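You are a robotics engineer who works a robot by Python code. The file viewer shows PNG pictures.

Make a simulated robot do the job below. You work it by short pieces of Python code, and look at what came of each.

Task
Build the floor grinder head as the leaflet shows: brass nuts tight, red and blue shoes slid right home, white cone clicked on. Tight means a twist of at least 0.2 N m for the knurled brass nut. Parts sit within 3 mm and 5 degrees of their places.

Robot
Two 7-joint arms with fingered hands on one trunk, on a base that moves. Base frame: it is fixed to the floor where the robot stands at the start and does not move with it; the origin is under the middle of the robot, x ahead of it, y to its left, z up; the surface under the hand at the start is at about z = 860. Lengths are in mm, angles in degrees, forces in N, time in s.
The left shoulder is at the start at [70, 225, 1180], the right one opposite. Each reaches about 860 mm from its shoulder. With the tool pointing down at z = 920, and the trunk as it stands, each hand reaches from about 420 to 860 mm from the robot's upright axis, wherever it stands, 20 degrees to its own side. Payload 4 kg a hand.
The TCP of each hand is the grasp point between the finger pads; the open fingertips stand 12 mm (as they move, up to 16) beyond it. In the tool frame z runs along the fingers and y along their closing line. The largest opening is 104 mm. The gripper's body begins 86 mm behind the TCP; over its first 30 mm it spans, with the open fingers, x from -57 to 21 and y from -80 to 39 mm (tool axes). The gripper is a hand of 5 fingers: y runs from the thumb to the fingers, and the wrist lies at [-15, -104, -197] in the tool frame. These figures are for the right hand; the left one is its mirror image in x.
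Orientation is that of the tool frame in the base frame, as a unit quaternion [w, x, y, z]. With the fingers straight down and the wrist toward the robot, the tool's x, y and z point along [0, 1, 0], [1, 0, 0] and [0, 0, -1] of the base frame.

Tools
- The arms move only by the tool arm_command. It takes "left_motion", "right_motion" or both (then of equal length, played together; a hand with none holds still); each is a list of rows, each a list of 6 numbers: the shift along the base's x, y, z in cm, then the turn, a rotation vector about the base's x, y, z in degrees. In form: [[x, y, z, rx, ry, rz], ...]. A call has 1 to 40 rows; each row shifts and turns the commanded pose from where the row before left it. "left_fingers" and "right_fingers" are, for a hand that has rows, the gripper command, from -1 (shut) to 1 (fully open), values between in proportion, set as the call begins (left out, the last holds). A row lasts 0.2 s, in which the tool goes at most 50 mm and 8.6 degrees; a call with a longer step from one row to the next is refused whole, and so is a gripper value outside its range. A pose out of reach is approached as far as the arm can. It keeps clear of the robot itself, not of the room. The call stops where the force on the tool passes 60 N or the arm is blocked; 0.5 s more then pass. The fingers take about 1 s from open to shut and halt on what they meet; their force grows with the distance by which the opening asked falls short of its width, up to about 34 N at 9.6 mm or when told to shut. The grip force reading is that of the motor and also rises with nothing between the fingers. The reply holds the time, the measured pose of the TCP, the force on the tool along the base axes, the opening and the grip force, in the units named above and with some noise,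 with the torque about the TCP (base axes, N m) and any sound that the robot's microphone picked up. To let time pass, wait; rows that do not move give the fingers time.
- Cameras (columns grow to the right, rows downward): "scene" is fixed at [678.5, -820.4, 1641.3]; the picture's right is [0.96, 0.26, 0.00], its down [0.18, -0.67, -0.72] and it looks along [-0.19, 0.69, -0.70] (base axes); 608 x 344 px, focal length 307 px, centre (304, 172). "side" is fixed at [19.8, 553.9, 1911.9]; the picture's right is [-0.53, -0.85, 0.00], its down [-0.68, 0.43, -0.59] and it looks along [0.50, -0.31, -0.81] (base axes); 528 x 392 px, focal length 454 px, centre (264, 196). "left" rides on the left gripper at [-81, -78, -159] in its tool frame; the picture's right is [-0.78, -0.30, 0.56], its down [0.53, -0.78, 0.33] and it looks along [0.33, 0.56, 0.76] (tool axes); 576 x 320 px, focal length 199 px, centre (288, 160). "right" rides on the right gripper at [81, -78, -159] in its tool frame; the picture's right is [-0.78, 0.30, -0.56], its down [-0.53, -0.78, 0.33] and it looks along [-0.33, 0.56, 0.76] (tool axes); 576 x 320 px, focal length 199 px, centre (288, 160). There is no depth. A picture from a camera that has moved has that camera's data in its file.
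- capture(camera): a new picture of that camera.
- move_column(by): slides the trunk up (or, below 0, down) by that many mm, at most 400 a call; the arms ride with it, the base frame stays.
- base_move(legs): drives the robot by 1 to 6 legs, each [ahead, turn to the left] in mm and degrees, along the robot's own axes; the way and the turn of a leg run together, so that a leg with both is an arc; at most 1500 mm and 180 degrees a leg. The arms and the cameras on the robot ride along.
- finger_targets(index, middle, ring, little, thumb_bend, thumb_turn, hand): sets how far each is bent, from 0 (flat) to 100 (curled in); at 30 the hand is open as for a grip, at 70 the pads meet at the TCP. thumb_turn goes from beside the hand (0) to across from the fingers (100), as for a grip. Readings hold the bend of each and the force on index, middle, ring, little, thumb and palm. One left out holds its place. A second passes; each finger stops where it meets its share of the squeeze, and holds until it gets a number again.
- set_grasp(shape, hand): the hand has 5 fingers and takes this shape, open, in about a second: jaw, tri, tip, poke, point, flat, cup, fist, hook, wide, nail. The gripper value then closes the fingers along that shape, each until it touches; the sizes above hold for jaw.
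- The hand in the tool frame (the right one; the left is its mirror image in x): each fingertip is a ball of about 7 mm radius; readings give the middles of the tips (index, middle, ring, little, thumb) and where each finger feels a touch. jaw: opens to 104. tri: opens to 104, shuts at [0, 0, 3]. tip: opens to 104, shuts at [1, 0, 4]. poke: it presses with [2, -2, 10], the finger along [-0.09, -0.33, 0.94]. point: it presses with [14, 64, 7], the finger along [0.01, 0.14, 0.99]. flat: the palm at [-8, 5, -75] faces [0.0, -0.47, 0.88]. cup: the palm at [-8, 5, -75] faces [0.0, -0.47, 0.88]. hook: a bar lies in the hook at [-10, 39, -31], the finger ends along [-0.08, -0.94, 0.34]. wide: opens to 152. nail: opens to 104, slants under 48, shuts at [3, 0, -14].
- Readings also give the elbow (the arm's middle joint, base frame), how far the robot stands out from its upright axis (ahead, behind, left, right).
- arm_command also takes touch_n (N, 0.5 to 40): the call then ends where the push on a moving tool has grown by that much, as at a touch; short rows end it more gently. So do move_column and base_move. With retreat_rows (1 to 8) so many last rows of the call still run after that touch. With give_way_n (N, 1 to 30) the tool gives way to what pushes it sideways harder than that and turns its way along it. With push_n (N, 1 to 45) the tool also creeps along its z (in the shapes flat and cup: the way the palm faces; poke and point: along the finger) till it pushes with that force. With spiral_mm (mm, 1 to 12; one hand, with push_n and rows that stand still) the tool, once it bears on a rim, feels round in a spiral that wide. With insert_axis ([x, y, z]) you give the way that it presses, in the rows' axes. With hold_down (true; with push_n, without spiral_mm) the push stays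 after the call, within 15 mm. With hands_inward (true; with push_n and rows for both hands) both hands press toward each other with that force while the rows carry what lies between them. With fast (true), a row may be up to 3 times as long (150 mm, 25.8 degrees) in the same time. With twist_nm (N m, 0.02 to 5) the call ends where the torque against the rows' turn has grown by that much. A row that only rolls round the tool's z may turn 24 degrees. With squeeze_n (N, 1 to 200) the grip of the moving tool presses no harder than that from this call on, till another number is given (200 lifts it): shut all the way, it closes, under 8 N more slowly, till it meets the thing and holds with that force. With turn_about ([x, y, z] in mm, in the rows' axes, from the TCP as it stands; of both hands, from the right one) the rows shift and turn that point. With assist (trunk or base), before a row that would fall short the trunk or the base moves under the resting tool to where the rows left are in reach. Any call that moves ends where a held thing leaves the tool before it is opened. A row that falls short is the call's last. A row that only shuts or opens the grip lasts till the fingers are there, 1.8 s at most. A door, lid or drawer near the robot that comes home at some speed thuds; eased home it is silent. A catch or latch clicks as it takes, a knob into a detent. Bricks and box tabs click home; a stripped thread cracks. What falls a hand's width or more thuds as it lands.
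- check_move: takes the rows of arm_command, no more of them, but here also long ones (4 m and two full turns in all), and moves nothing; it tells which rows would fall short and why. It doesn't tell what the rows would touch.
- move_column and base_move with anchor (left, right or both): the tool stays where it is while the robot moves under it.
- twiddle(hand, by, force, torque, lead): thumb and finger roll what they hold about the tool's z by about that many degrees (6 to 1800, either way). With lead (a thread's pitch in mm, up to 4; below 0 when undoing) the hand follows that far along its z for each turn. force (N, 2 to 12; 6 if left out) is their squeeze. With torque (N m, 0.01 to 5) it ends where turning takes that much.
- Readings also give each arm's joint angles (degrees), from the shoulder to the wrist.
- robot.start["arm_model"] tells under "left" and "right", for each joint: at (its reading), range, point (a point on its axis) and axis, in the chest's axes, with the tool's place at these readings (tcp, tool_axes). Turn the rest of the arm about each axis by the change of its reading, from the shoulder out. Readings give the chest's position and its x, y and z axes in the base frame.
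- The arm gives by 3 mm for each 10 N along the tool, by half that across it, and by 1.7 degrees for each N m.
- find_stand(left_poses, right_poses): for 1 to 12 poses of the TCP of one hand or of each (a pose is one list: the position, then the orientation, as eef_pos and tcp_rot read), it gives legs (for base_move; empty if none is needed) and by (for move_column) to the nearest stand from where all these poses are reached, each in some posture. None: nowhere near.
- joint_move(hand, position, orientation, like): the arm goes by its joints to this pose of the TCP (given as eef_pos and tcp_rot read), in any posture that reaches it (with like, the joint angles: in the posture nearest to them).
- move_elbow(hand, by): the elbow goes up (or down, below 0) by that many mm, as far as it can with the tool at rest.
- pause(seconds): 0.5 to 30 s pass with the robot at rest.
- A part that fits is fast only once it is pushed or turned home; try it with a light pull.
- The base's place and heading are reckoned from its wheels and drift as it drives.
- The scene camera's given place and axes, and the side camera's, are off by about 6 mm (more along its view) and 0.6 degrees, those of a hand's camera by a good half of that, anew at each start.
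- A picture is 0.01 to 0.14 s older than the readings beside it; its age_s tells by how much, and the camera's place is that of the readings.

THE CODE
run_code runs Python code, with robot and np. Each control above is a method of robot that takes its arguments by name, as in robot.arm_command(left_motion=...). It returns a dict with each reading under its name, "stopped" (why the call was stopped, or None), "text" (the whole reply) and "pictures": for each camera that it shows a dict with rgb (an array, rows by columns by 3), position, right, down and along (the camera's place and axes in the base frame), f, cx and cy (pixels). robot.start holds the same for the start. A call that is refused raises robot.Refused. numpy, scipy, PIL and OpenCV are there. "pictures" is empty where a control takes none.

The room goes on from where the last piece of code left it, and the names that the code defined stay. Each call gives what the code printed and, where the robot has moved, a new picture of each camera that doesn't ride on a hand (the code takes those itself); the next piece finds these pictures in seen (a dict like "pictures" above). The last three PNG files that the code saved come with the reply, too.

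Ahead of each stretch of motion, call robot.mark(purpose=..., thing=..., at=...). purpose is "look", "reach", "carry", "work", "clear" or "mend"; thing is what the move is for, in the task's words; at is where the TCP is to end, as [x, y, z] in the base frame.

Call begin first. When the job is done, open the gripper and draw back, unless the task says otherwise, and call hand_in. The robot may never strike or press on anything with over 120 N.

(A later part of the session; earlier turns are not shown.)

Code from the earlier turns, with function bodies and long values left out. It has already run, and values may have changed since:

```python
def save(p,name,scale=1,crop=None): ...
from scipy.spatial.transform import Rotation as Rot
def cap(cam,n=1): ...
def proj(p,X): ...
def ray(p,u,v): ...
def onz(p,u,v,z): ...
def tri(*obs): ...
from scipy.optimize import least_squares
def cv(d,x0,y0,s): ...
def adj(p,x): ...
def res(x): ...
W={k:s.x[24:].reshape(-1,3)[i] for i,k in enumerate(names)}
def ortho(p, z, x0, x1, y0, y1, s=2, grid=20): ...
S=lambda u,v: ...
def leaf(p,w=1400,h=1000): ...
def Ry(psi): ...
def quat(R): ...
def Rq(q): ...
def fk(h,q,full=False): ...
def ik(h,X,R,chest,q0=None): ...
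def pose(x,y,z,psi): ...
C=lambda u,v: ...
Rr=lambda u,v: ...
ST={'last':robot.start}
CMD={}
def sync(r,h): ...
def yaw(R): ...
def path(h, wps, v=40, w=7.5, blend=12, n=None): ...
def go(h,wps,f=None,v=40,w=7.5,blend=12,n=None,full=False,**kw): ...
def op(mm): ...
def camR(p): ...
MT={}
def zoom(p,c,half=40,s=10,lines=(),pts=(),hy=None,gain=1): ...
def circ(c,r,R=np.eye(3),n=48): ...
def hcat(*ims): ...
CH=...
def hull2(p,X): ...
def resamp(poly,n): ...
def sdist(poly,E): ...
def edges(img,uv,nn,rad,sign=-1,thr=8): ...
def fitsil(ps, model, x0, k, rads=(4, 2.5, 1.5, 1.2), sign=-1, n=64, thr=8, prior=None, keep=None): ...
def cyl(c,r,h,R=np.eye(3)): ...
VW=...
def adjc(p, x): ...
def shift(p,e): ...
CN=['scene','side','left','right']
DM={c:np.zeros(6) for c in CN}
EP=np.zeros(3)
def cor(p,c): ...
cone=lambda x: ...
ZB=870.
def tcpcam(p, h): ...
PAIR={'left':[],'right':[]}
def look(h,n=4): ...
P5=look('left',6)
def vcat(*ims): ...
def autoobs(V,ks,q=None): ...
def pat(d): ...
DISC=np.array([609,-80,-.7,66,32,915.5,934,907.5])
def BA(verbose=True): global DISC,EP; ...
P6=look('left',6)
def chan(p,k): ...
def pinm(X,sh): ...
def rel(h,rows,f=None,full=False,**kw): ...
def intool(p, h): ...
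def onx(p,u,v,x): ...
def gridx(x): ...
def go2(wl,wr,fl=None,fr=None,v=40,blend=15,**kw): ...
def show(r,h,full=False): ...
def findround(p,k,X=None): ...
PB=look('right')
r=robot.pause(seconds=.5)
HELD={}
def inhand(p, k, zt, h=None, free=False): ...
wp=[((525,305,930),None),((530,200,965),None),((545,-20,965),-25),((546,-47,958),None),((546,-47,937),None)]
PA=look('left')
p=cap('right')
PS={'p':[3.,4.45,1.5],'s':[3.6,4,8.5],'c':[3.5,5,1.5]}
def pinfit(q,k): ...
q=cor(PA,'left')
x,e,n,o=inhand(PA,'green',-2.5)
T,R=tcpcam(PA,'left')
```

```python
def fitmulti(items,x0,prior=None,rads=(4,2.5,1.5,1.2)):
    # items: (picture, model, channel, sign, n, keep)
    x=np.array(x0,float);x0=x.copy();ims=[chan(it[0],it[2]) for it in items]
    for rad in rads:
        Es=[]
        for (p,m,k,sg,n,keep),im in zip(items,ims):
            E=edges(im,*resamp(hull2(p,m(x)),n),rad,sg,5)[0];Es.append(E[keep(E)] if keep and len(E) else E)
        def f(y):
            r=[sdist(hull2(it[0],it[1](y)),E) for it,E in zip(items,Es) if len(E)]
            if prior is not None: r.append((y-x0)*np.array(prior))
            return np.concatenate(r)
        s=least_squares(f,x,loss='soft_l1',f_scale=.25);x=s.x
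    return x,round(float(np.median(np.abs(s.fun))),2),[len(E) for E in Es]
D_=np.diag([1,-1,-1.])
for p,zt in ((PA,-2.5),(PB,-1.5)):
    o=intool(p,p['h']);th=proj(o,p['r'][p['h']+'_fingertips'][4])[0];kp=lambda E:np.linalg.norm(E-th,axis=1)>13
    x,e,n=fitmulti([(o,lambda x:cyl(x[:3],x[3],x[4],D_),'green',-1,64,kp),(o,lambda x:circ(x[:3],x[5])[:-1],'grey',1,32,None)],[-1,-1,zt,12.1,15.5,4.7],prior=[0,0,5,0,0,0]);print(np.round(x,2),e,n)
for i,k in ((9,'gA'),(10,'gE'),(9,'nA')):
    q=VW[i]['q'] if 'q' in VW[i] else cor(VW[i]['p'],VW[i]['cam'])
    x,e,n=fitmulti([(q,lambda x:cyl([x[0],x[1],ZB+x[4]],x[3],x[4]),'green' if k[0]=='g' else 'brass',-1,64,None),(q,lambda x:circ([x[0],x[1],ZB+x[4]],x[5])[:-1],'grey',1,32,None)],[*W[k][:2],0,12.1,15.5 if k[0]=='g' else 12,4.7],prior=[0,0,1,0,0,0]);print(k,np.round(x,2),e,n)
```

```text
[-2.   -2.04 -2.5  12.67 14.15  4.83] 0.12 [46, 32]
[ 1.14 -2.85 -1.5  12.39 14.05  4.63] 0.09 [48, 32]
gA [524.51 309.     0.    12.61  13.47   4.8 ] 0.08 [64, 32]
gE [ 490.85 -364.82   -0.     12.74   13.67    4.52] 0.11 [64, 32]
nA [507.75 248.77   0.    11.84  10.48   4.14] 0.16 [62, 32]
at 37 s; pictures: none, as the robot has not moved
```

```python
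DIM={'g':(12.6,14,4.75,'green'),'n':(11.9,11,4.2,'brass')}
def findround(p,k,q=None,quiet=False):
    q=q or cor(p,p['h']);r_,h,rh,c=DIM[k[0]];z=ZB+h
    it=[(q,lambda x:cyl([x[0],x[1],z],x[2],h),c,-1,64,None)]
    x,e,n=fitmulti(it,[*W[k][:2],r_],rads=(5,3,1.5,1.2))
    if not quiet: print(k,np.round(x,2),e,n)
    return x[:2],e,n[0]
def autoobs(V,ks):
    q=V.get('q') or cor(V['p'],V['cam'])
    for k in ks:
        x,e,n=findround(None,k,q,True)
        if n>50 and e<.45: V['obs'][k]=proj(q,[x[0],x[1],ZB+DIM[k[0]][1]])[0]
        else: V['obs'].pop(k,None);print('skip',V['cam'],k,n,e)
def pinobs(V,ks):
    q=V.get('q') or cor(V['p'],V['cam'])
    for k in ks:
        x,e,n=pinfit(q,k);V['obs'][k]=proj(q,[x[0],x[1],W[k][2]])[0]
VW.append(dict(p=P6,cam='left',ep=1,obs=dict(Pp3=(285.8,142.7),Ps2=(301.9,132.5),Pp4=(337.5,135.5),Pp5=(382.1,212.5),Ps3=(353.7,246.9),Pp6=(337.1,280.9))))
VW.append(dict(p=PA,cam='left',ep=1,obs={}));pinobs(VW[-1],['Pp3','Pp4','Pp5']);autoobs(VW[-1],['gD','nC','nB'])
VW[-1]['obs']['Ps3']=np.array([307+(740-620)/12,137+410/12])
for V in VW: autoobs(V,[k for k in list(V['obs']) if k[0] in 'gn'])
import inspect
src=None
def BA(verbose=True):
    global EP,DISC
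    pk=set(pat(DISC))|{'P'+k for k in pat(DISC)}
    names=sorted({k for V in VW for k in V['obs'] if k not in pk and sum(k in U['obs'] for U in VW)>1});nv=len(VW)
    K=[[k for k in V['obs'] if k in names or k in pk] for V in VW];uv=[np.array([V['obs'][k] for k in K[i]]) for i,V in enumerate(VW)]
    sg=[np.array([.25 if k[0] in 'gnrhP' else .6 for k in K[i]])[:,None]*(1.6 if V['cam'] in('scene','side') else 1) for i,V in enumerate(VW)]
    def cam(x,i):
        V=VW[i];q=V['p'];j=CN.index(V['cam'])
        if j>1: q=adj(q,x[38+6*i:44+6*i])
        q=adjc(q,x[6*j:6*j+6])
        return shift(q,x[24:27]) if V['ep']==0 else q
    def pts(x):
        D=dict(zip(names,x[38+6*nv:].reshape(-1,3)));d=x[27:38]
        for k,v in pat(d).items():
            j='psc'.index(k[0]);D['P'+k]=np.r_[v,d[5+j]];D[k]=np.r_[v,d[5+j]-d[8+j]]
        return D
    def res(x):
        r=[];D=pts(x)
        for j in range(4):
            s=1 if j<2 else .55;r+=[x[6*j:6*j+3]/(np.array([3.5,3.5,5])*s),x[6*j+3:6*j+6]/(.4*s)]
        r.append(x[24:27]/[4,4,.3]);r.append((x[35:38]-[1,4,1])/[1,2,1])
        for i in range(nv):
            r+=[x[38+6*i:41+6*i]/1.,x[41+6*i:44+6*i]/.2,((proj(cam(x,i),[D[k] for k in K[i]])-uv[i])/sg[i]).ravel()]
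        for grp,z0,s0 in ((['gA','gB','gC','gD','gE','gF'],884,.7),(['nA','nB','nC'],881,1),(['r1','r2','r3'],886,3)):
            z=np.array([D[k][2] for k in grp]);r+=[(z-z.mean())/.3,[(z.mean()-z0)/s0]]
        return np.concatenate(r)
    x0=np.r_[np.concatenate([DM[c] for c in CN]),EP,DISC,[1,4,1],np.zeros(6*nv),np.array([W[k] for k in names]).ravel()]
    s=least_squares(res,x0,loss='soft_l1',f_scale=1.5,max_nfev=15);x=s.x
    for j,c in enumerate(CN): DM[c]=x[6*j:6*j+6]
    EP=x[24:27];DISC=x[27:35]
    for i,V in enumerate(VW): V['q']=cam(x,i)
    W.update(pts(x))
    if verbose:
        for j,c in enumerate(CN): print(c,np.round(DM[c],2))
        print('EP',np.round(EP,2),'DISC',np.round(x[27:38],2),'rms',np.sqrt(np.mean(s.fun**2)))
        print({k:np.round(W[k],1).tolist() for k in W if k[0] in 'gnrP'})
        print([round(float(np.sqrt(np.mean((proj(V['q'],[W[k] for k in K[i]])-uv[i])**2))),2) for i,V in enumerate(VW)])
        print(np.round(x[38:38+6*nv].reshape(-1,6)[2:],2))
np.set_printoptions(suppress=True,precision=3,linewidth=170)
BA()
def inhand(p,k,zt,free=False):
    o=intool(p,p['h']);r_,h,rh,c=DIM[k]
    th=proj(o,p['r'][p['h']+'_fingertips'][4])[0];kp=lambda E:np.linalg.norm(E-th,axis=1)>13
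    Rx=lambda x:Rot.from_rotvec(np.radians([x[3],x[4],0])).as_matrix()@D_
    x,e,n=fitmulti([(o,lambda x:cyl(x[:3],r_,h,Rx(x)),c,-1,64,kp),(o,lambda x:circ(x[:3],rh,Rx(x))[:-1],'grey',1,32,None)],[0,-1,zt,0,0],prior=[0,0,2,.1 if free else 5,.1 if free else 5])
    return x,e,n,o
print(inhand(PA,'g',-1.3,True)[:3],inhand(PA,'g',-1.3)[:3])
x=inhand(PA,'g',-1.3)[0];T,R=tcpcam(PA,'left');B=T+R@[x[0],x[1],x[2]+14];print(B)
q=cor(PA,'left')
for k in ['Pp3','Ps2','Pp4','Pp5','Ps3']:
    x,e,n=pinfit(q,k);print(k,np.round(x-W[k][:2],2),round(e,2),n)
```

```text
scene [-0.42 -0.24 -2.07  0.04 -0.03 -0.16]
side [ 0.14  0.44 -1.39 -0.05 -0.06 -0.35]
left [-1.37 -0.33  1.93 -0.   -0.09 -0.22]
right [-0.08 -1.92  2.6  -0.07 -0.01  0.28]
EP [0.1  0.14 0.07] DISC [610.79 -81.68  -0.52  66.06  32.   915.36 932.29 907.52   1.67   4.39   1.11] rms 0.986191553563036
{'gA': [524.7, 307.5, 884.4], 'gB': [814.1, 57.8, 884.4], 'gC': [861.8, 61.1, 884.4], 'gD': [837.9, -305.6, 884.3], 'gE': [490.0, -365.0, 884.4], 'gF': [495.3, -441.4, 884.4], 'nA': [508.1, 247.2, 880.3], 'nB': [826.7, -80.1, 880.1], 'nC': [794.0, -194.2, 880.3], 'r1': [600.5, 146.7, 885.1], 'r2': [802.5, 241.0, 885.2], 'r3': [771.7, -73.2, 885.1], 'Pc': [610.8, -81.7, 907.5], 'Ps1': [644.3, -24.8, 932.3], 'Pp1': [616.8, -8.5, 915.4], 'Pp2': [671.9, -41.0, 915.4], 'Ps2': [643.3, -139.2, 932.3], 'Pp3': [671.2, -123.4, 915.4], 'Pp4': [615.4, -154.9, 915.4], 'Ps3': [544.7, -81.1, 932.3], 'Pp5': [544.4, -113.1, 915.4], 'Pp6': [545.0, -49.1, 915.4]}
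[0.37, 0.25, 0.36, 0.26, 0.21, 0.26, 0.06, 0.24, 1.1, 0.07, 0.02, 0.24, 0.08]
[[-0.87  0.96 -0.84  0.12  0.02 -0.06]
 [ 1.02 -0.9  -0.7   0.09  0.06 -0.16]
 [-0.02  0.37 -0.21  0.    0.03  0.06]
 [ 0.01 -0.34  0.67  0.04  0.01 -0.03]
 [ 0.1   0.11 -0.1   0.02  0.    0.02]
 [-0.74 -0.1   0.05 -0.03  0.02  0.03]
 [-1.03  1.15 -0.11 -0.05 -0.05 -0.03]
 [ 0.2  -0.44  0.52 -0.05 -0.06 -0.02]
 [ 0.26  0.29  0.03  0.04 -0.04  0.03]
 [ 0.85 -0.39  0.49 -0.05 -0.05  0.04]
 [ 0.22 -0.47  0.08 -0.07  0.03  0.07]]
(array([-2.644, -1.437, -1.536,  0.839,  0.56 ]), 0.15, [47, 32]) (array([-2.563, -1.434, -1.456,  0.004,  0.004]), 0.18, [47, 32])
[545.067 -48.299 922.851]
Pp3 [-0.22  0.44] 0.27 32
Ps2 [-1.12  0.75] 0.25 32
Pp4 [-0.22  0.35] 0.14 32
Pp5 [-0.25  0.76] 0.14 32
Ps3 [-1.11  0.24] 0.28 32
at 37 s; pictures: none, as the robot has not moved
```

```python
VW[8]['obs']['Pp3']=VW[8]['obs'].pop('Ps2')
r=rel('left',[[-.4,-.2,-3]]+[[0,0,-3]]*10,touch_n=3,full=True)
PA=look('left');print(tcpcam(PA,'left')[0]);save(zoom(PA,(310,190),60,9),'a.png')
```

```text
t 39.8 left pos [546.3, -46.9, 908.0] yaw -25.2 zax [0.001 0.003] F [1.0, 0.5, 1.0] T [-0.02, -0.02, -0.04] w 16.9 gf 9.4 | stop: stopped in row 11 (left hand): the force on the tool changed by as much as was asked; the commanded pose now l
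    ['left_touch: [[-8.3, 9.7, 3.4], [6.0, 8.0, 3.7], -, -, [-2.6, -12.8, 3.1]]']
    tips [[-9.2, 15.1, 3.1], [6.9, 12.4, 3.3], [25.2, -3.7, -64.8], [37.3, -4.8, -70.5], [-1.1, -17.2, 2.9]] ff [4.5, 4.6, 0.0, 0.0, 8.5, 0.1] 
    q [48.3, 14.3, -65.6, 119.9, 24.5, -97.4, 53.1] elbow [435.5, 290.1, 972.9]
[546.825 -47.87  909.   ]
at 40 s; pictures: scene, side, a.png
```

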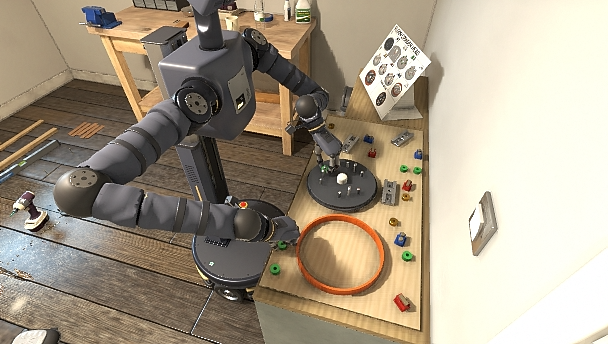

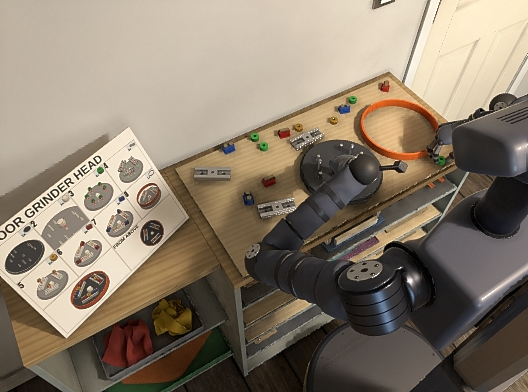

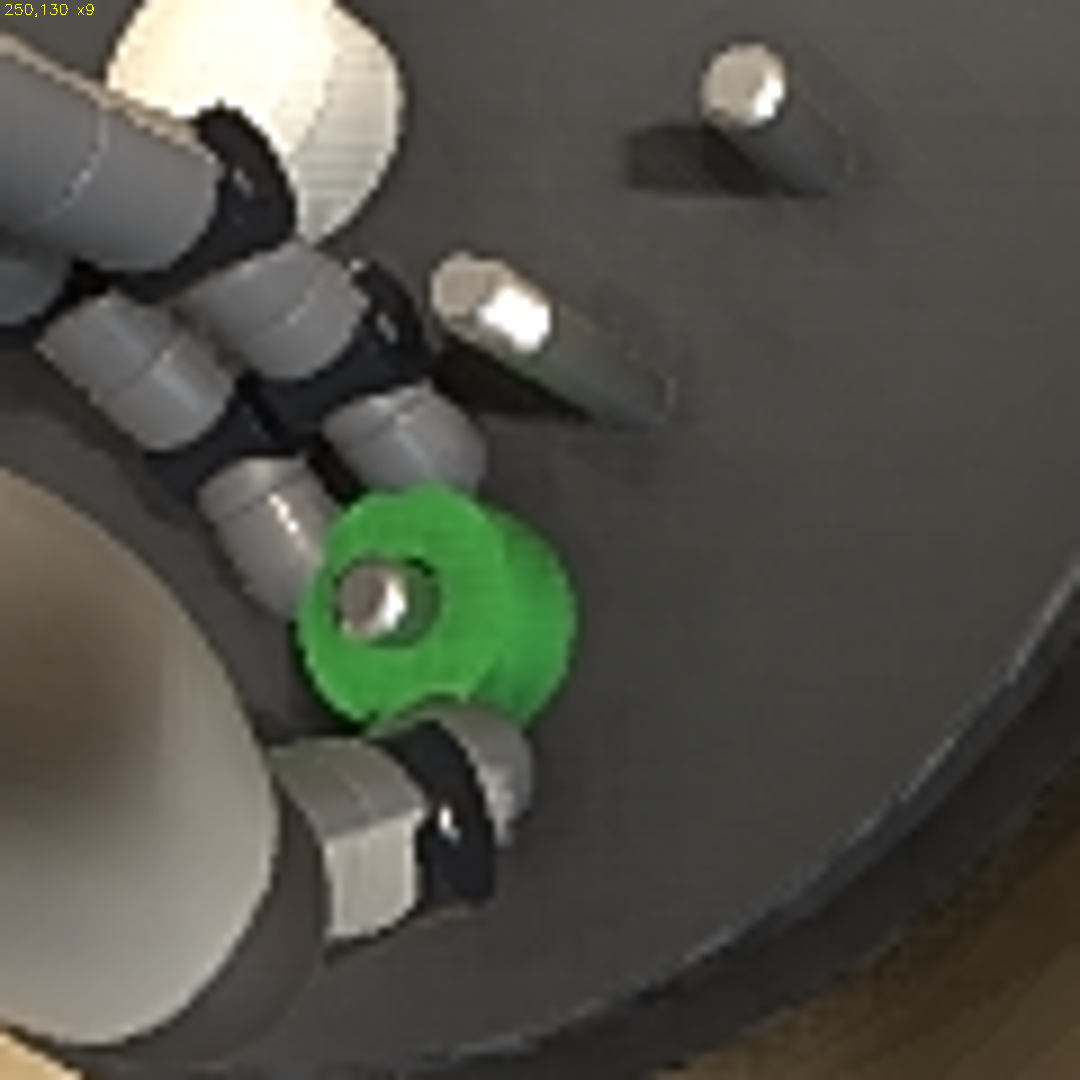

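```python
def here(h): return CMD[h][0].copy()
def grip(h,f,**kw):
    r=robot.arm_command(**{h+'_motion':[[0]*6],h+'_fingers':f},**kw);ST['last']=r;sync(r,h);show(r,h,f<0 and 'squeeze_n' in kw);return r
def camdelta(p):
    # reading minus camera-based TCP
    return np.array(p['r'][p['h']+'_eef_pos'])-tcpcam(p,p['h'])[0]
robot.mark(purpose='clear',thing='green spacer',at=[546,-47,955])
grip('left',op(34))
robot.mark(purpose='reach',thing='green spacer',at=[814,58,882])
X=here('left')
go('left',[((X[0],X[1],962),None),((790,50,965),-50),((814,57.8,940),None),((814,57.8,916),None)],blend=8)
PA=look('left');g,e,n=findround(PA,'gB');findround(PA,'gC');print(camdelta(PA));save(PA,'a.png',2.5)
```

```text
t 41.3 left pos [546.3, -47.3, 907.7] yaw -25.2 zax [0.001 0.003] F [-0.4, 0.5, -1.0] T [0.04, 0.01, 0.01] w 35.6 gf 0.0 | stop: 
    ['left_mean force: [0.29, -0.03, 0.44]']
t 43.9 left pos [813.7, 57.0, 916.6] yaw -49.9 zax [0. 0.] F [0.3, 0.4, 0.5] T [0.01, -0.02, -0.01] w 35.5 gf 0.0 | stop: 
gB [813.22  58.08  12.36] 0.18 [64]
gC [859.91  61.28  11.64] 0.24 [56]
[ 1.581 -0.551 -1.116]
at 44 s; pictures: scene, side, a.png
```

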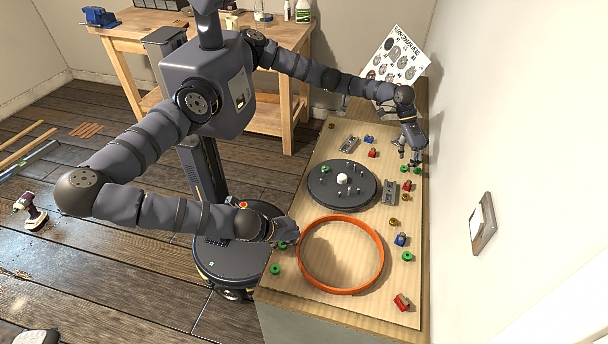

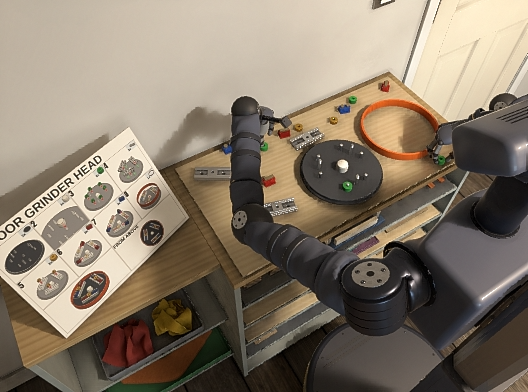

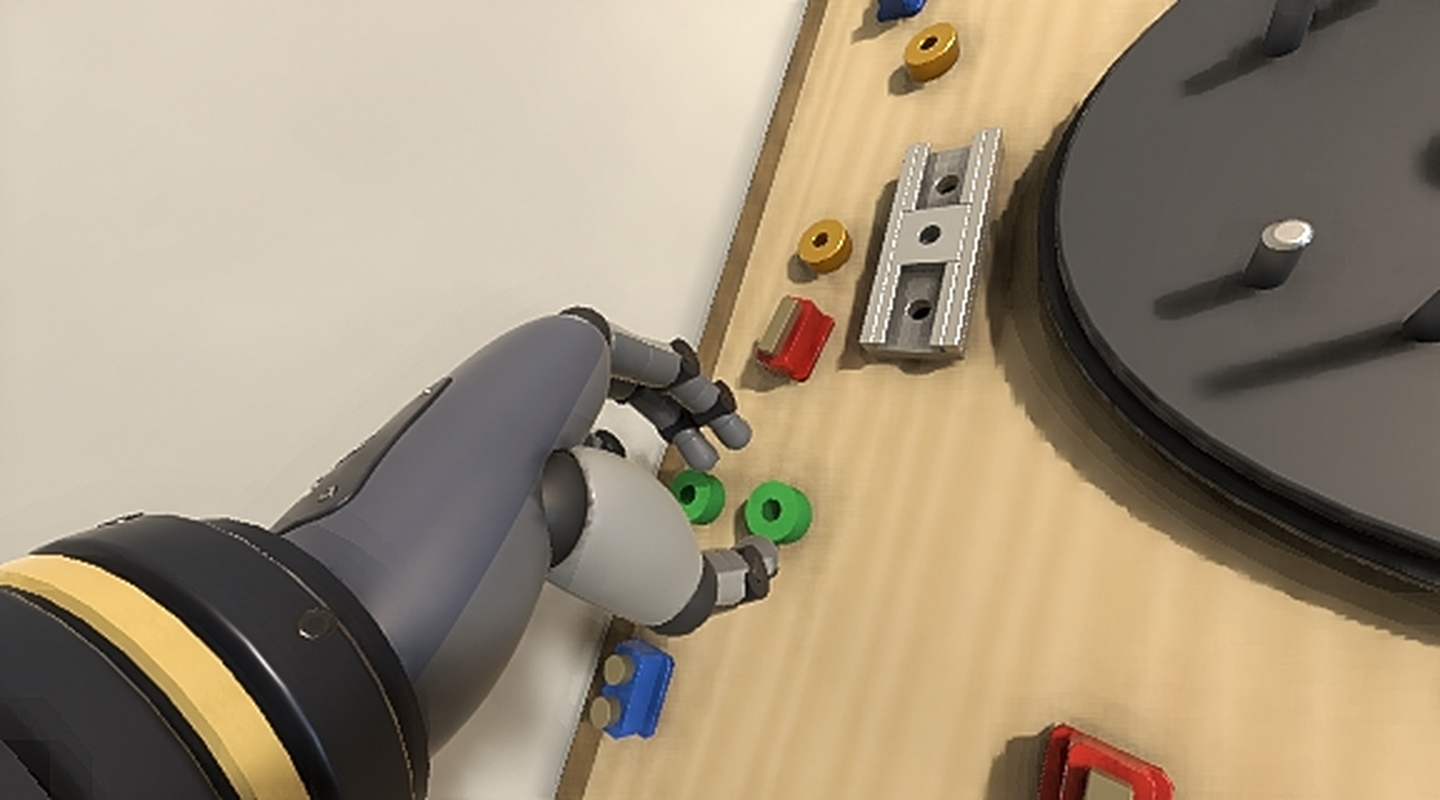

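```python
def godelta(h,wps,**kw):
    X=here(h);return go(h,[(X+np.array(d,float),R) for d,R in wps],**kw)
def close(h,N):
    r=grip(h,-1,squeeze_n=N)
    for i in range(2):
        if r[h+'_finger_force']>.55*N: break
        r=robot.pause(seconds=.5);ST['last']=r;show(r,h,True)
    return r
ZT={}
def takeround(h,p,k,zg=882.3,N=12,off=(0,0,0)):
    g,e,n=findround(p,k);T,R=tcpcam(p,h);d=np.r_[g,zg]-T+np.array(off)
    godelta(h,[((d[0],d[1],d[2]*.4),None),(d,None)],v=14,blend=3)
    close(h,N);p=look(h);T,R=tcpcam(p,h);ZT[h]=T[2]-ZB-DIM[k[0]][1]
    x,e,n,o=inhand(p,k[0],ZT[h]);HELD[h]=x;print('T',T,'held',x,e,n);return p
def topin(h,pin,psi,via,hz=7):
    x=HELD[h];R=Ry(psi);X=W[pin]+[0,0,hz]-R@[x[0],x[1],x[2]+14];X0=here(h)
    robot.mark(purpose='carry',thing='green spacer',at=[float(v) for v in X-[0,0,hz+21]])
    go(h,[((X0[0],X0[1],925),None)]+via+[((X[0],X[1],964),psi),(X,None)],blend=8)
    return look(h)
def align(p,pin,ks,k='g'):
    h=p['h'];q=cor(p,h);x,e,n,o=inhand(p,k,ZT[h]);T,R=tcpcam(p,h);B=T+R@[x[0],x[1],x[2]+DIM[k][1]]
    print('held',x,e,n,'tilt',inhand(p,k,ZT[h],True)[0][3:]);ds=[];ws=[]
    for kk in ks:
        y,e,n=pinfit(q,kk);print(' ',kk,np.round(y-W[kk][:2],2),round(e,2),n)
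        if n>26 and e<.35: ds.append(y-W[kk][:2]);ws.append(1/(np.linalg.norm(W[kk][:2]-W[pin][:2])+30)**2)
    dd=np.average(ds,0,ws);d=W[pin][:2]+dd-B[:2];print('bottom',B,'delta',d)
    qq=dict(q);qq['position']=q['position']-np.r_[dd,0]
    save(zoom(qq,(288+(25 if h=='left' else -25),190),100,6,hy=90,lines=[circ(W[kk],4.4) for kk in W if kk[:2] in('Pp','Ps')]+[circ(B-np.r_[dd,0],DIM[k][0])]),'a.png')
    return d,B
p=takeround('left',PA,'gB')
PA=topin('left','Pp4',-50,[((790,30,968),None)])
save(PA,'a.png',2.5)
```

```text
gB [813.22  58.08  12.36] 0.18 [64]
t 45.0 left pos [813.7, 56.9, 882.1] yaw -49.9 zax [0. 0.] F [-0.7, 0.2, 0.5] T [0.01, -0.02, 0.01] w 35.5 gf 0.1 | stop: 
t 46.3 left pos [814.0, 58.4, 882.2] yaw -49.9 zax [0. 0.] F [-0.5, 0.2, -0.1] T [-0.03, 0.01, 0.01] w 20.2 gf 8.9 | stop: 
    ['left_mean force: [0.1, -0.01, 0.2]', 'left_touch: [[-5.4, 11.7, 4.5], [5.0, 11.8, 2.9], -, -, [0.0, -12.0, 2.7]]']
    tips [[-9.2, 16.3, 4.1], [8.9, 16.2, 3.1], [24.1, -6.2, -58.2], [35.6, -7.9, -64.3], [-1.0, -16.4, 2.7]] ff [3.6, 3.8, 0.0, 0.0, 7.0, 0.0] 
    q [62.8, 13.0, -50.1, 55.2, 62.7, -64.0, -22.7] elbow [481.5, 283.2, 1046.1]
T [813.036  57.894 880.981] held [-0.714 -1.309 -3.008  0.004  0.008] 0.1 [45, 32]
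t 48.9 left pos [618.1, -156.7, 933.3] yaw -49.9 zax [0.002 0.001] F [0.0, 0.0, -0.5] T [-0.01, -0.01, -0.01] w 18.6 gf 12.2 | stop:
at 49 s; pictures: scene, side, a.png
```

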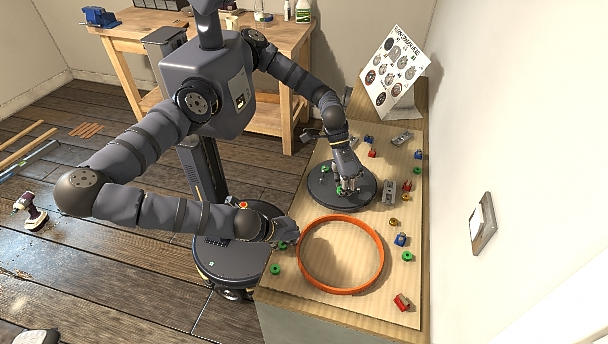

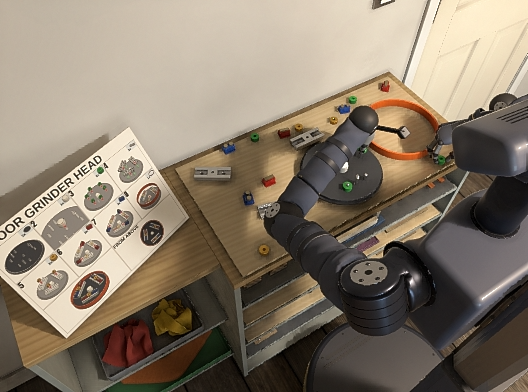

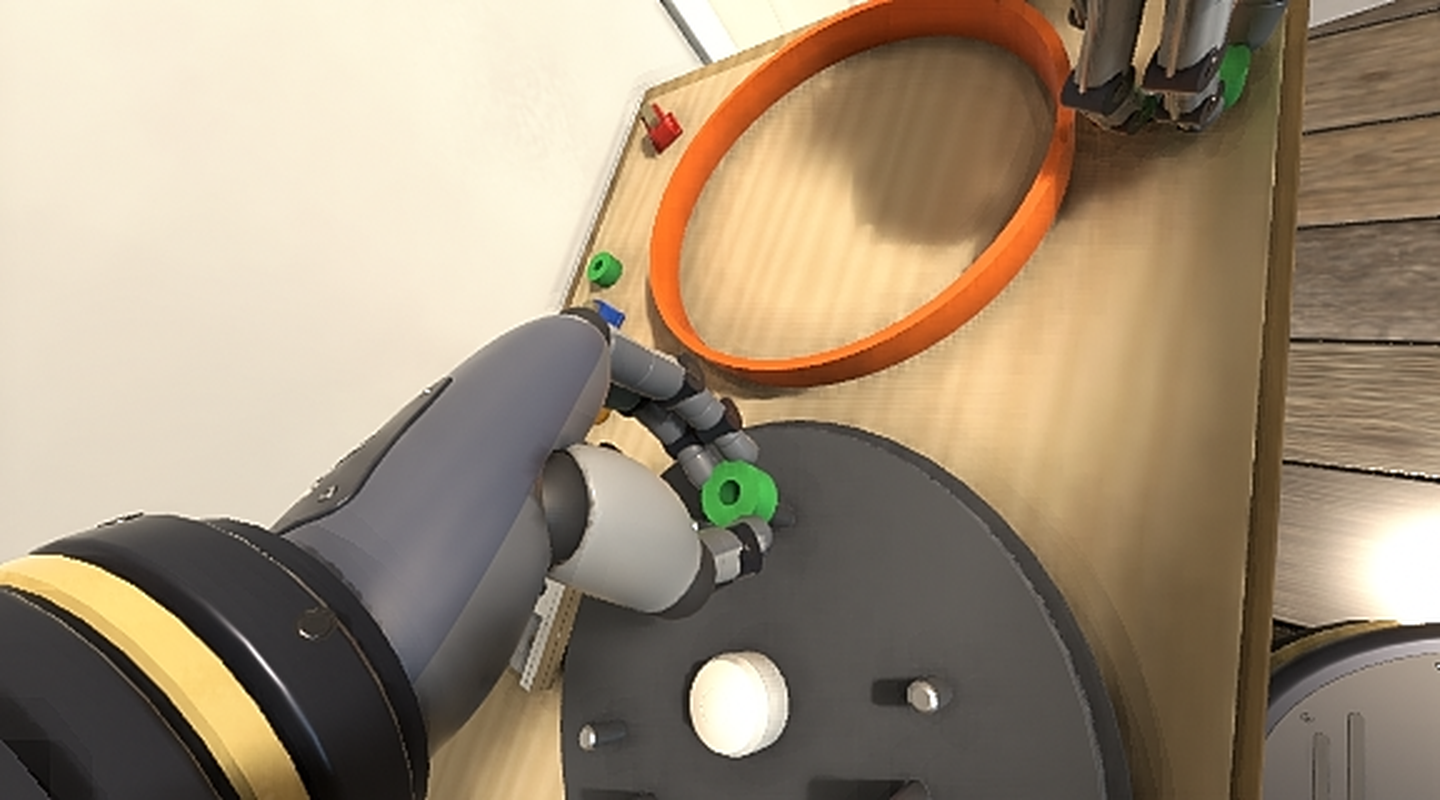

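```python
CH['wood']=[1,0,-1]
def discm(c,x): return np.r_[circ([c[0],c[1],x[1]],x[0],n=120)[:-1],circ([c[0],c[1],x[3]],x[2],n=120)[:-1],circ([c[0],c[1],x[4]],x[2],n=120)[:-1]]
its=[(VW[i]['q'],lambda x:discm(x[5:],x),'wood',1,120,None) for i in (2,3,4,5,6,7,8,11,12)]
x,e,n=fitmulti(its,[114,894,121,886,878,*DISC[:2]],rads=(4,2.5,1.5));print(x,e,n)
DS=x[:5].copy()
def dl(c): return [circ([c[0],c[1],DS[1]],DS[0],n=120),circ([c[0],c[1],DS[3]],DS[2],n=120),circ([c[0],c[1],DS[4]],DS[2],n=120)]
save(zoom(VW[6]['q'],(480,40),95,8,hy=42,gain=1.6,lines=dl(x[5:])),'a.png')
save(zoom(VW[12]['q'],(330,165),95,7,hy=100,gain=1.6,lines=dl(x[5:])),'b.png')
save(zoom(VW[8]['q'],(115,55),115,6,hy=55,gain=1.6,lines=dl(x[5:])),'c.png')
```

```text
[113.584 894.002 120.904 884.513 880.757 610.785 -81.814] 0.22 [43, 114, 11, 66, 5, 80, 52, 72, 80]
at 49 s; pictures: a.png, b.png, c.png
```

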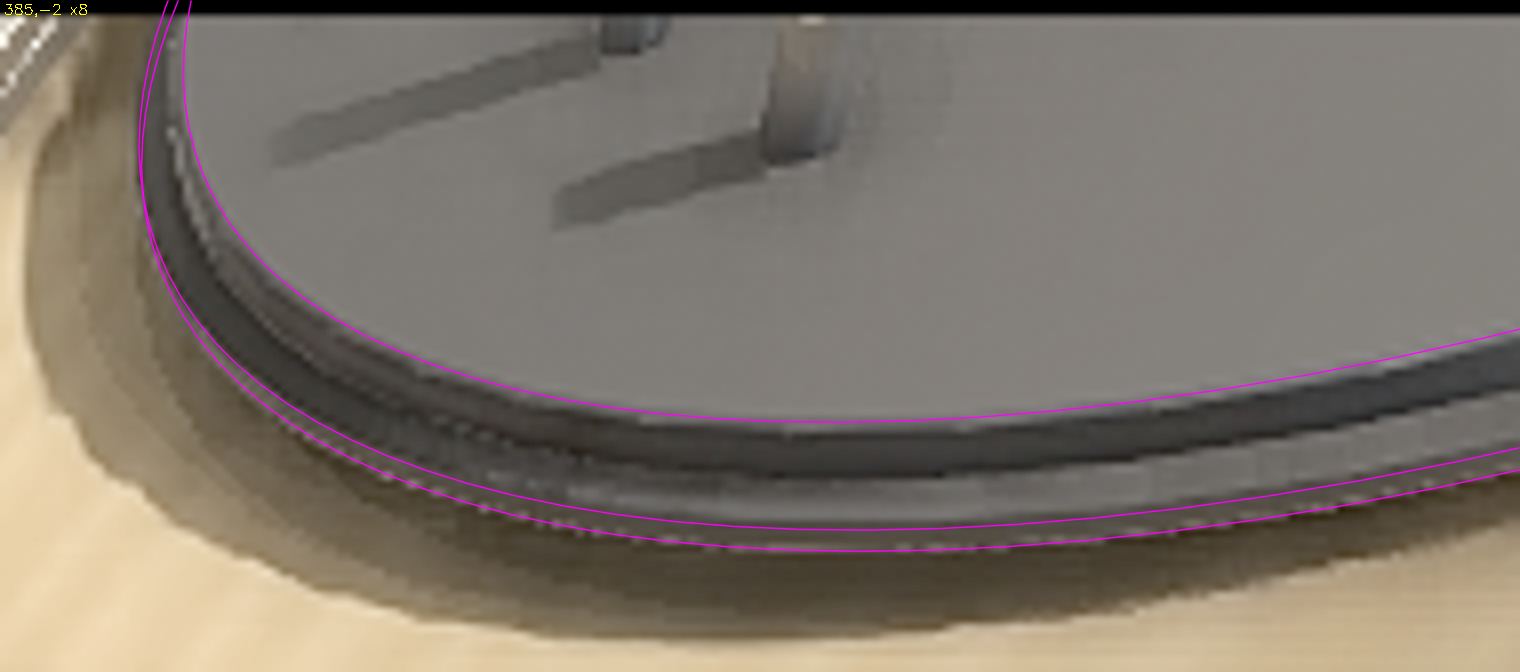

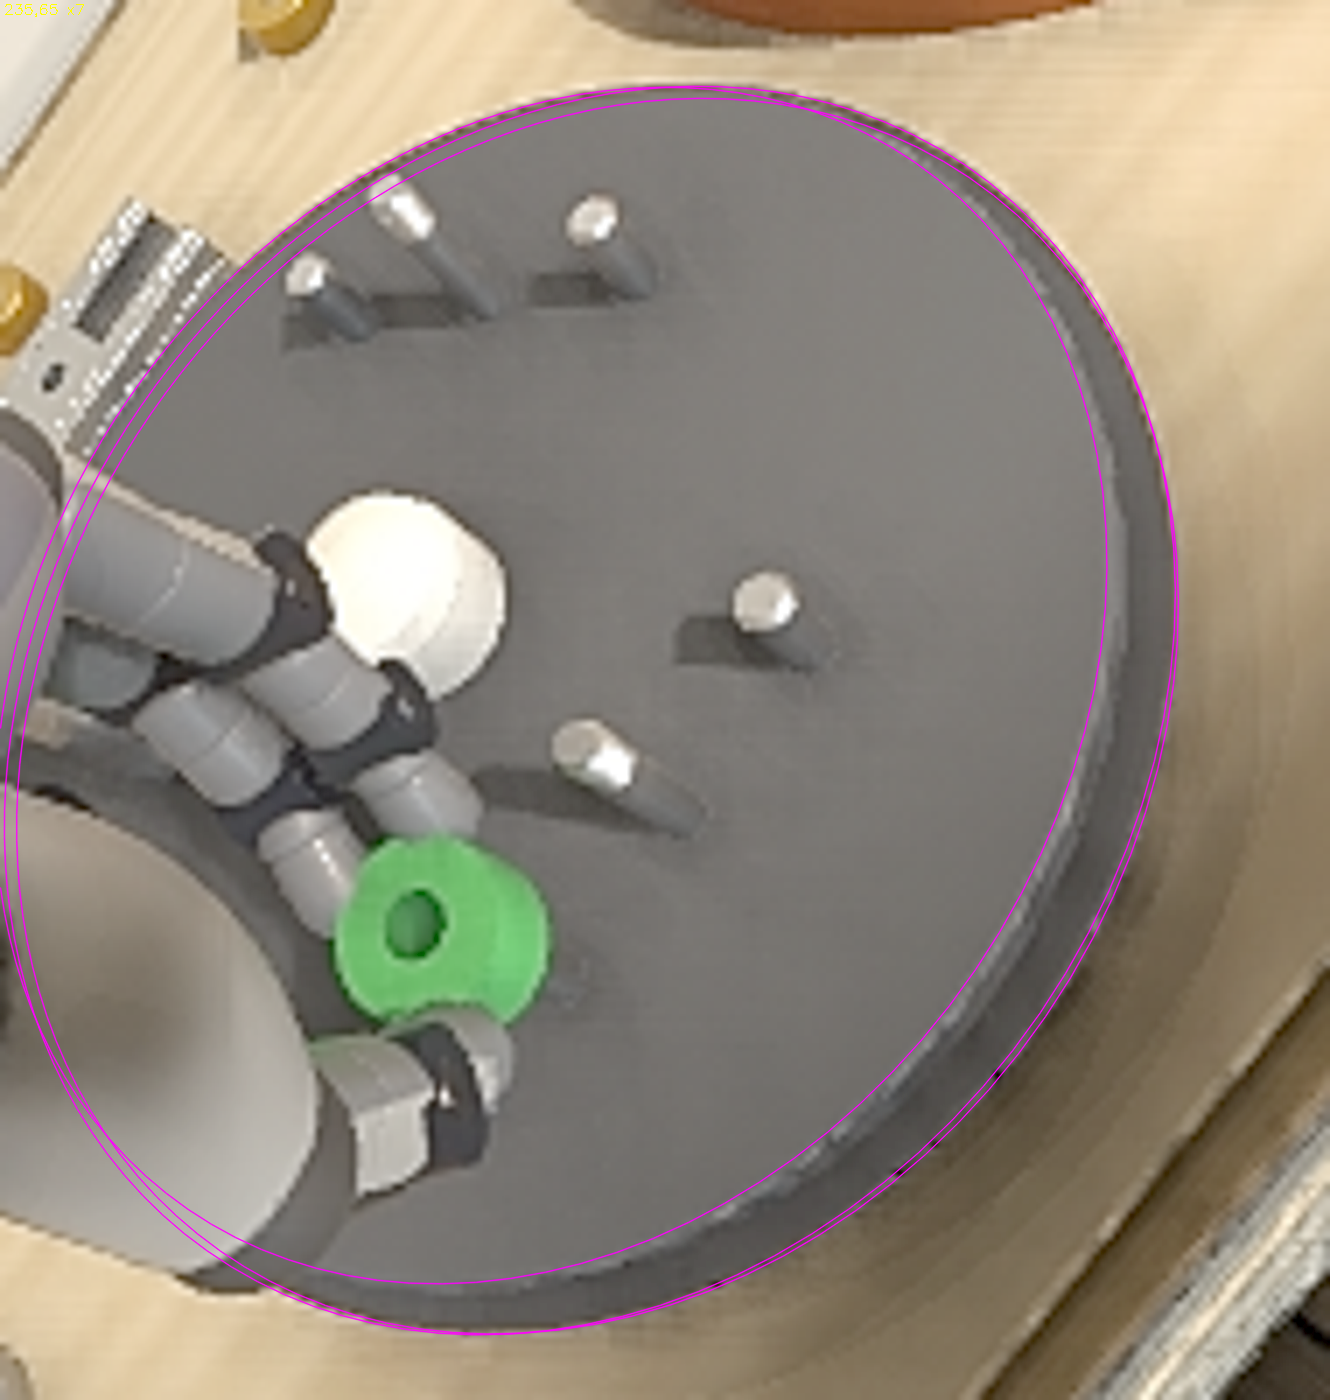

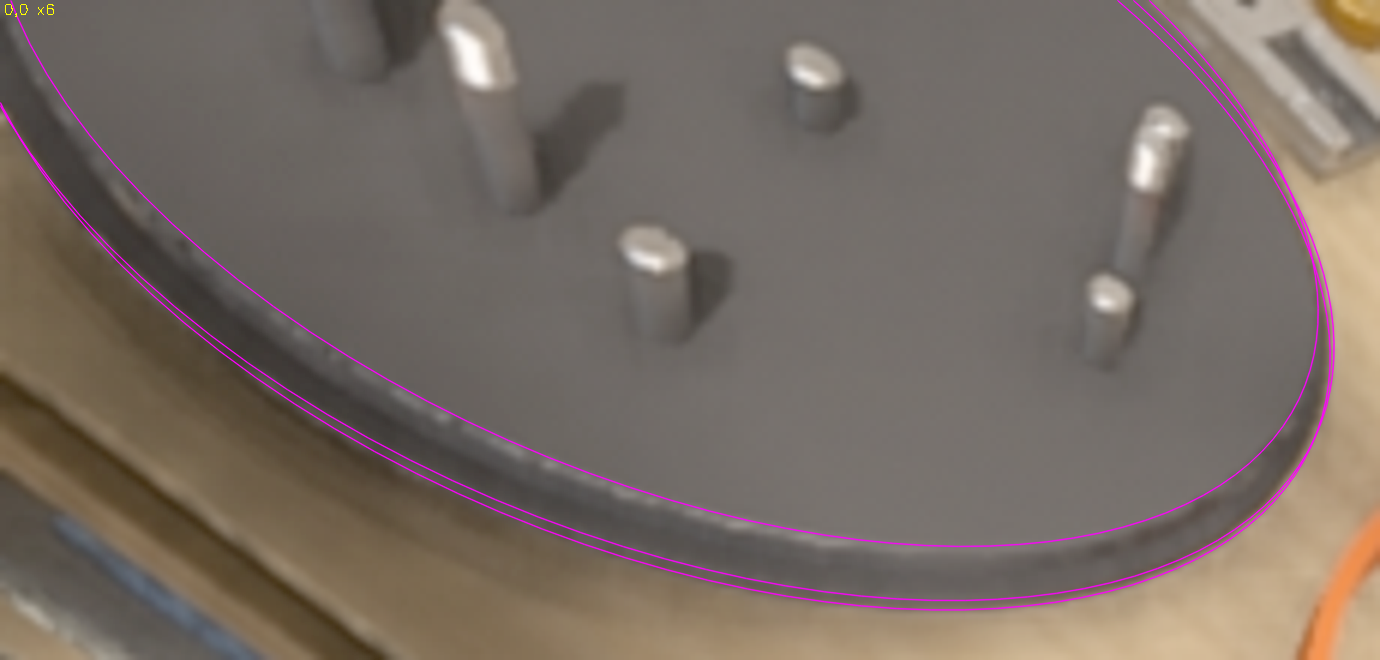

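```python
ZD=894.5;PLACED=['Pp6']
def tf(x,X):
    c=np.array([DISC[0],DISC[1],905]);return (np.array(X)-c)@Rot.from_rotvec(np.radians(x[3:6])).as_matrix().T+c+x[:3]
def locate(p,pins=(),cone=False,greens=(),extra=(),th_prior=1.,quiet=False):
    q=cor(p,p['h']);DMs=discm(DISC[:2],DS)
    its=[(q,lambda x:tf(x,DMs),'wood',1,120,None)]
    for k in pins: its.append((q,lambda x,M=pinm(W[k],PS[k[1]]):tf(x,M),'pin',-1,24,None))
    for k in greens: its.append((q,lambda x,M=cyl([*W[k][:2],ZD+14],12.6,14):tf(x,M),'green',-1,32,None))
    if cone: its.append((q,lambda x,M=cyl([*DISC[:2],ZD+19.5],16,19.5):tf(x,M),'grey',-1,32,None))
    for M,c,sg,n in extra: its.append((q,lambda x,M=M:tf(x,M),c,sg,n,None))
    x,e,n=fitmulti(its,np.zeros(6),prior=[.1,.1,.5,3,3,th_prior],rads=(4,2.5,1.5,1.2))
    if not quiet: print('locate',x,e,n)
    return x,q
def align(p,pin,k='g',**kw):
    h=p['h'];x,e,n,o=inhand(p,k,ZT[h]);T,R=tcpcam(p,h);B=T+R@[x[0],x[1],x[2]+DIM[k][1]]
    print('held',x,e,n,'tilt',inhand(p,k,ZT[h],True)[0][3:]);y,q=locate(p,**kw)
    d=tf(y,W[pin])-B;print('bottom',B,'delta to pin top',d)
    save(zoom(q,(288+(40 if h=='left' else -40),205),130,5,hy=115,lines=[tf(y,circ(W[kk],3)) for kk in W if kk[:2] in('Pp','Ps')]+[circ(B,DIM[k][0]),tf(y,circ([*DISC[:2],ZD],16)),tf(y,circ([*W[pin][:2],ZD],4.4)),tf(y,dl(DISC)[1])],gain=1.3),'a.png')
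    return d,B
def seton(h,d,B):
    n=int((B[2]-ZD+4)/3)
    r=rel(h,[[d[0],d[1],-2]]+[[0,0,-3]]*n,touch_n=3);p=look(h);T,R=tcpcam(p,h)
    zb=T[2]-ZT[h]-14;print('bottom z',zb);save(zoom(p,(288+(15 if h=='left' else -15),195),45,7),'b.png');return zb
d,B=align(PA,'Pp4',pins=['Pp2','Pp5'],cone=True)
```

```text
held [-0.997 -0.799 -3.064  0.005  0.001] 0.11 [46, 32] tilt [1.022 0.178]
locate [-0.647 -0.099 -2.578 -0.005 -0.138  0.065] 0.19 [48, 24, 24, 27]
bottom [ 615.818 -156.725  923.306] delta to pin top [ -0.963   1.696 -10.504]
at 49 s; pictures: a.png
```

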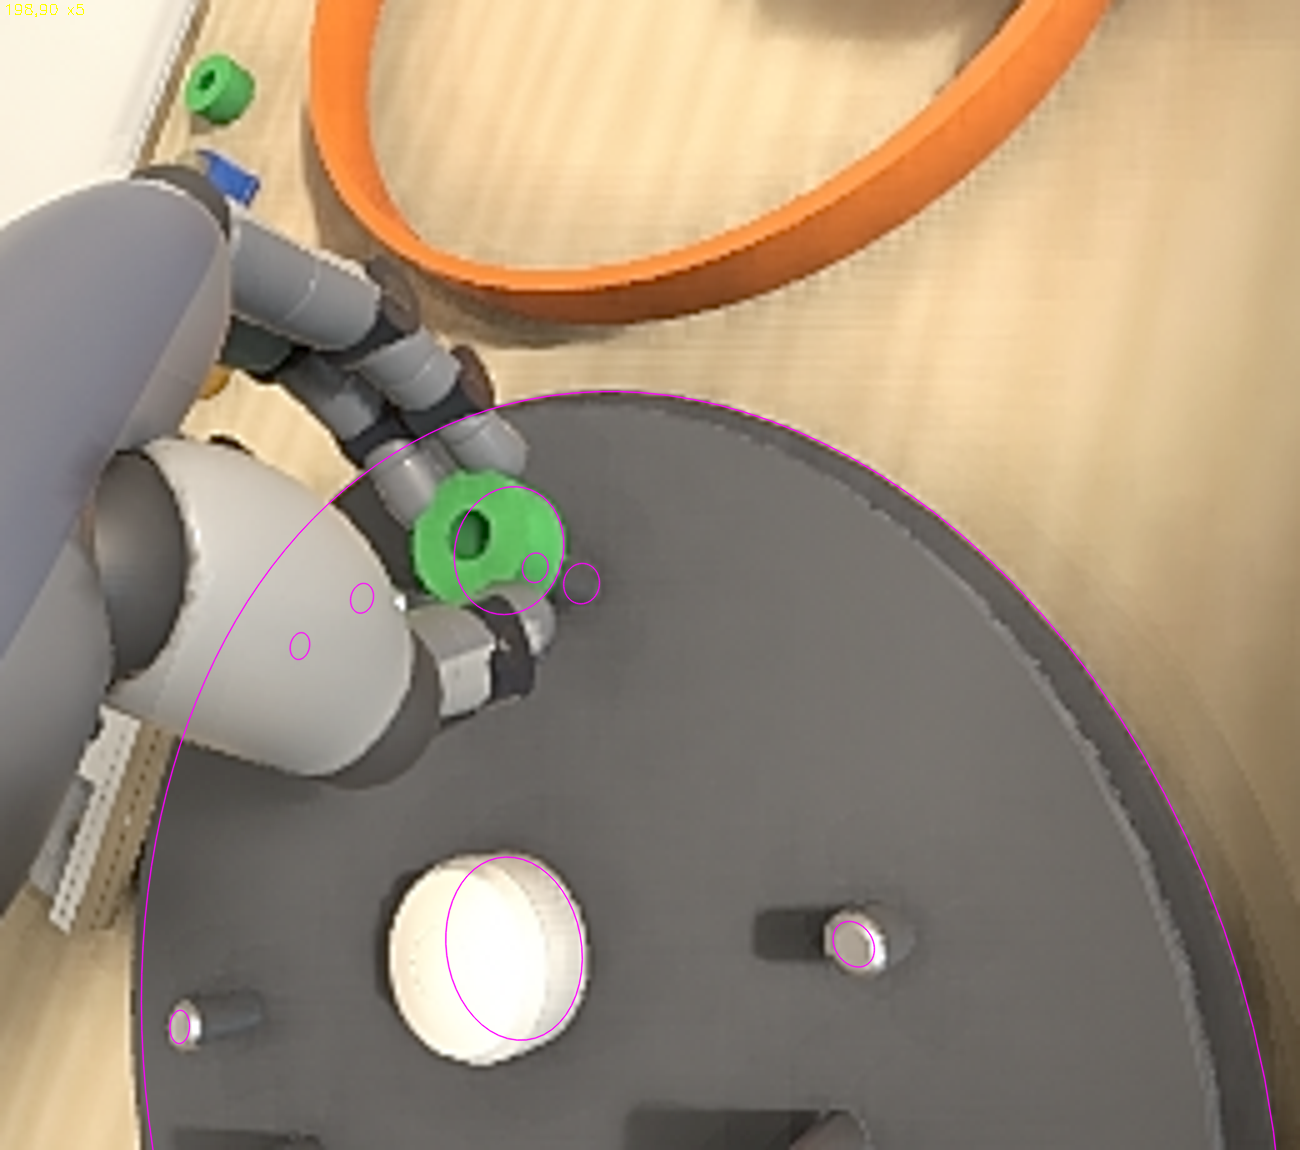

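```python
for p,pins in ((P5,['Pp3','Pp4','Pp5','Pp6']),(P6,['Pp3','Pp4','Pp5','Pp6']),(VW[12]['p'],['Pp3','Pp4','Pp5'])):
    locate(p,pins);print(camdelta(p))
locate(PA,['Pp2','Pp5']);print(camdelta(PA))
def touchc(r,h,rad):
    import re
    l=[s for s in r['text'].split('\n') if s.startswith(h+'_touch')]
    if not l: return None
    P=np.array([eval(s) for s in re.findall(r'\[[-\d., ]+\]',l[0].split(':')[1].strip()[1:])])
    s=least_squares(lambda c:np.linalg.norm(P[:,:2]-c,axis=1)-rad,[0,0]);return s.x,P
print(touchc(PA['r'],'left',12.6),touchc(p['r'],'left',12.6),PA['r']['left_fingertips'])
for zt in(-3,-2,-1,0): print(inhand(PA,'g',zt)[:3])
```

```text
locate [ 0.57   0.116 -0.001 -0.063 -0.078 -0.036] 0.16 [79, 24, 24, 24, 24]
[-1.29   0.056  0.044]
locate [-1.137  0.438 -0.788 -0.057 -0.029 -0.064] 0.13 [72, 24, 24, 23, 24]
[-0.159  0.068  0.549]
locate [ 0.     0.433 -0.304 -0.192 -0.091 -0.169] 0.13 [77, 24, 24, 24]
[-1.467 -0.786  1.604]
locate [-0.618 -0.024 -2.352 -0.034 -0.018  0.058] 0.16 [48, 24, 24]
[ 1.005 -0.007 -0.943]
(array([-1.102,  0.314]), array([[ -5.2,  11.9,   3.8],
       [  4.4,  11.5,   3.2],
       [  0.2, -11.8,   3. ]])) (array([-2.247, -0.817]), array([[ -7.9,  10.2,   2.8],
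       [  6.5,   8.1,   3.2],
       [ -1.2, -13.1,   2.8]])) [[-8.8, 15.1, 4.4], [8.8, 15.4, 3.1], [25.2, -5.0, -65.6], [36.4, -4.8, -69.7], [-0.4, -16.7, 2.8]]
(array([-0.988, -0.79 , -3.046,  0.004,  0.001]), 0.11, [46, 32])
(array([-0.548, -0.328, -2.121,  0.002, -0.   ]), 0.15, [46, 32])
(array([-0.159,  0.082, -1.307,  0.001, -0.002]), 0.18, [46, 32])
(array([-0.022,  0.227, -1.02 ,  0.   , -0.002]), 0.2, [46, 32])
at 49 s; pictures: none, as the robot has not moved
```

```python
zb=seton('left',np.array([-1.4,1.7]),B+[0,0,2])
```

```text
t 50.3 left pos [615.5, -154.8, 927.8] yaw -49.9 zax [0. 0.] F [-2.1, 0.9, 0.0] T [0.01, 0.02, 0.02] w 18.3 gf 11.7 | stop: stopped in row 4 (left hand): the force on the tool changed by as much as was asked; the commanded pose now li
bottom z 915.86911545912
at 50 s; pictures: scene, side, b.png
```

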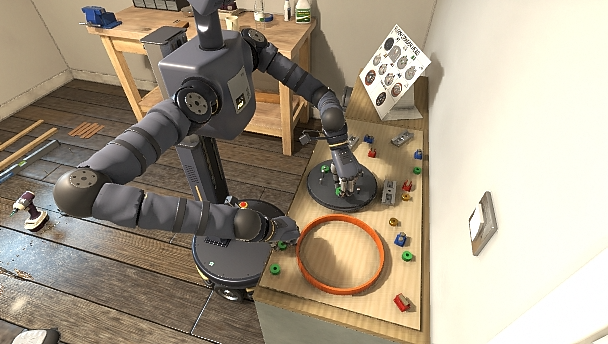

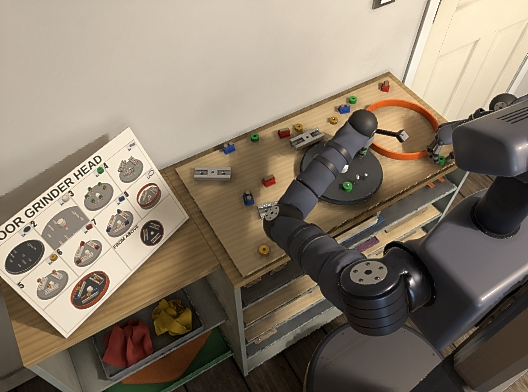

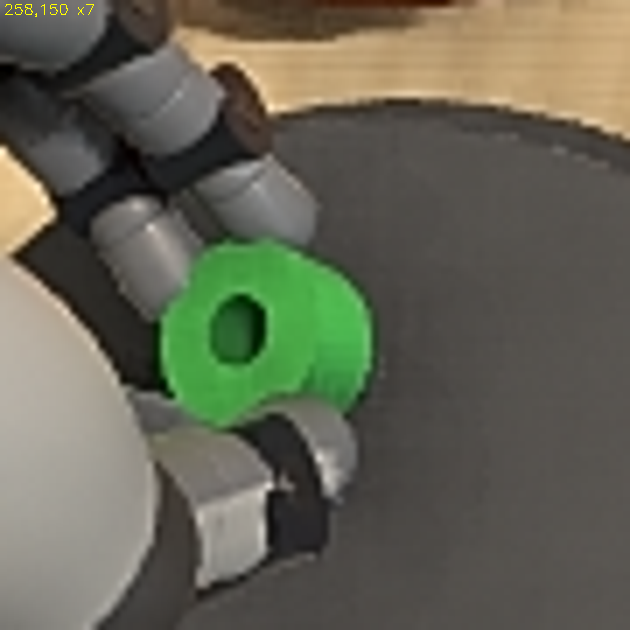

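```python
p=look('left');d,B=align(p,'Pp4',pins=['Pp2','Pp5'])
zb=seton('left',np.array([-1.,.4]),B+[0,0,1])
```

```text
held [-1.155 -1.083 -3.055  0.004 -0.004] 0.13 [46, 32] tilt [ 1.174 -0.589]
locate [ 0.232  1.822 -0.028 -0.063 -0.003 -0.022] 0.12 [47, 24, 24]
bottom [ 614.12  -153.123  915.906] delta to pin top [ 1.527  0.019 -0.489]
t 52.7 left pos [614.2, -153.3, 907.8] yaw -49.9 zax [ 0.001 -0.002] F [-0.1, -1.0, 0.5] T [-0.02, -0.01, 0.03] w 18.3 gf 12.0 | stop: stopped in row 9 (left hand): the force on the tool changed by as much as was asked; the commanded pose now li
bottom z 897.1789980647882
at 53 s; pictures: scene, side, a.png, b.png
```

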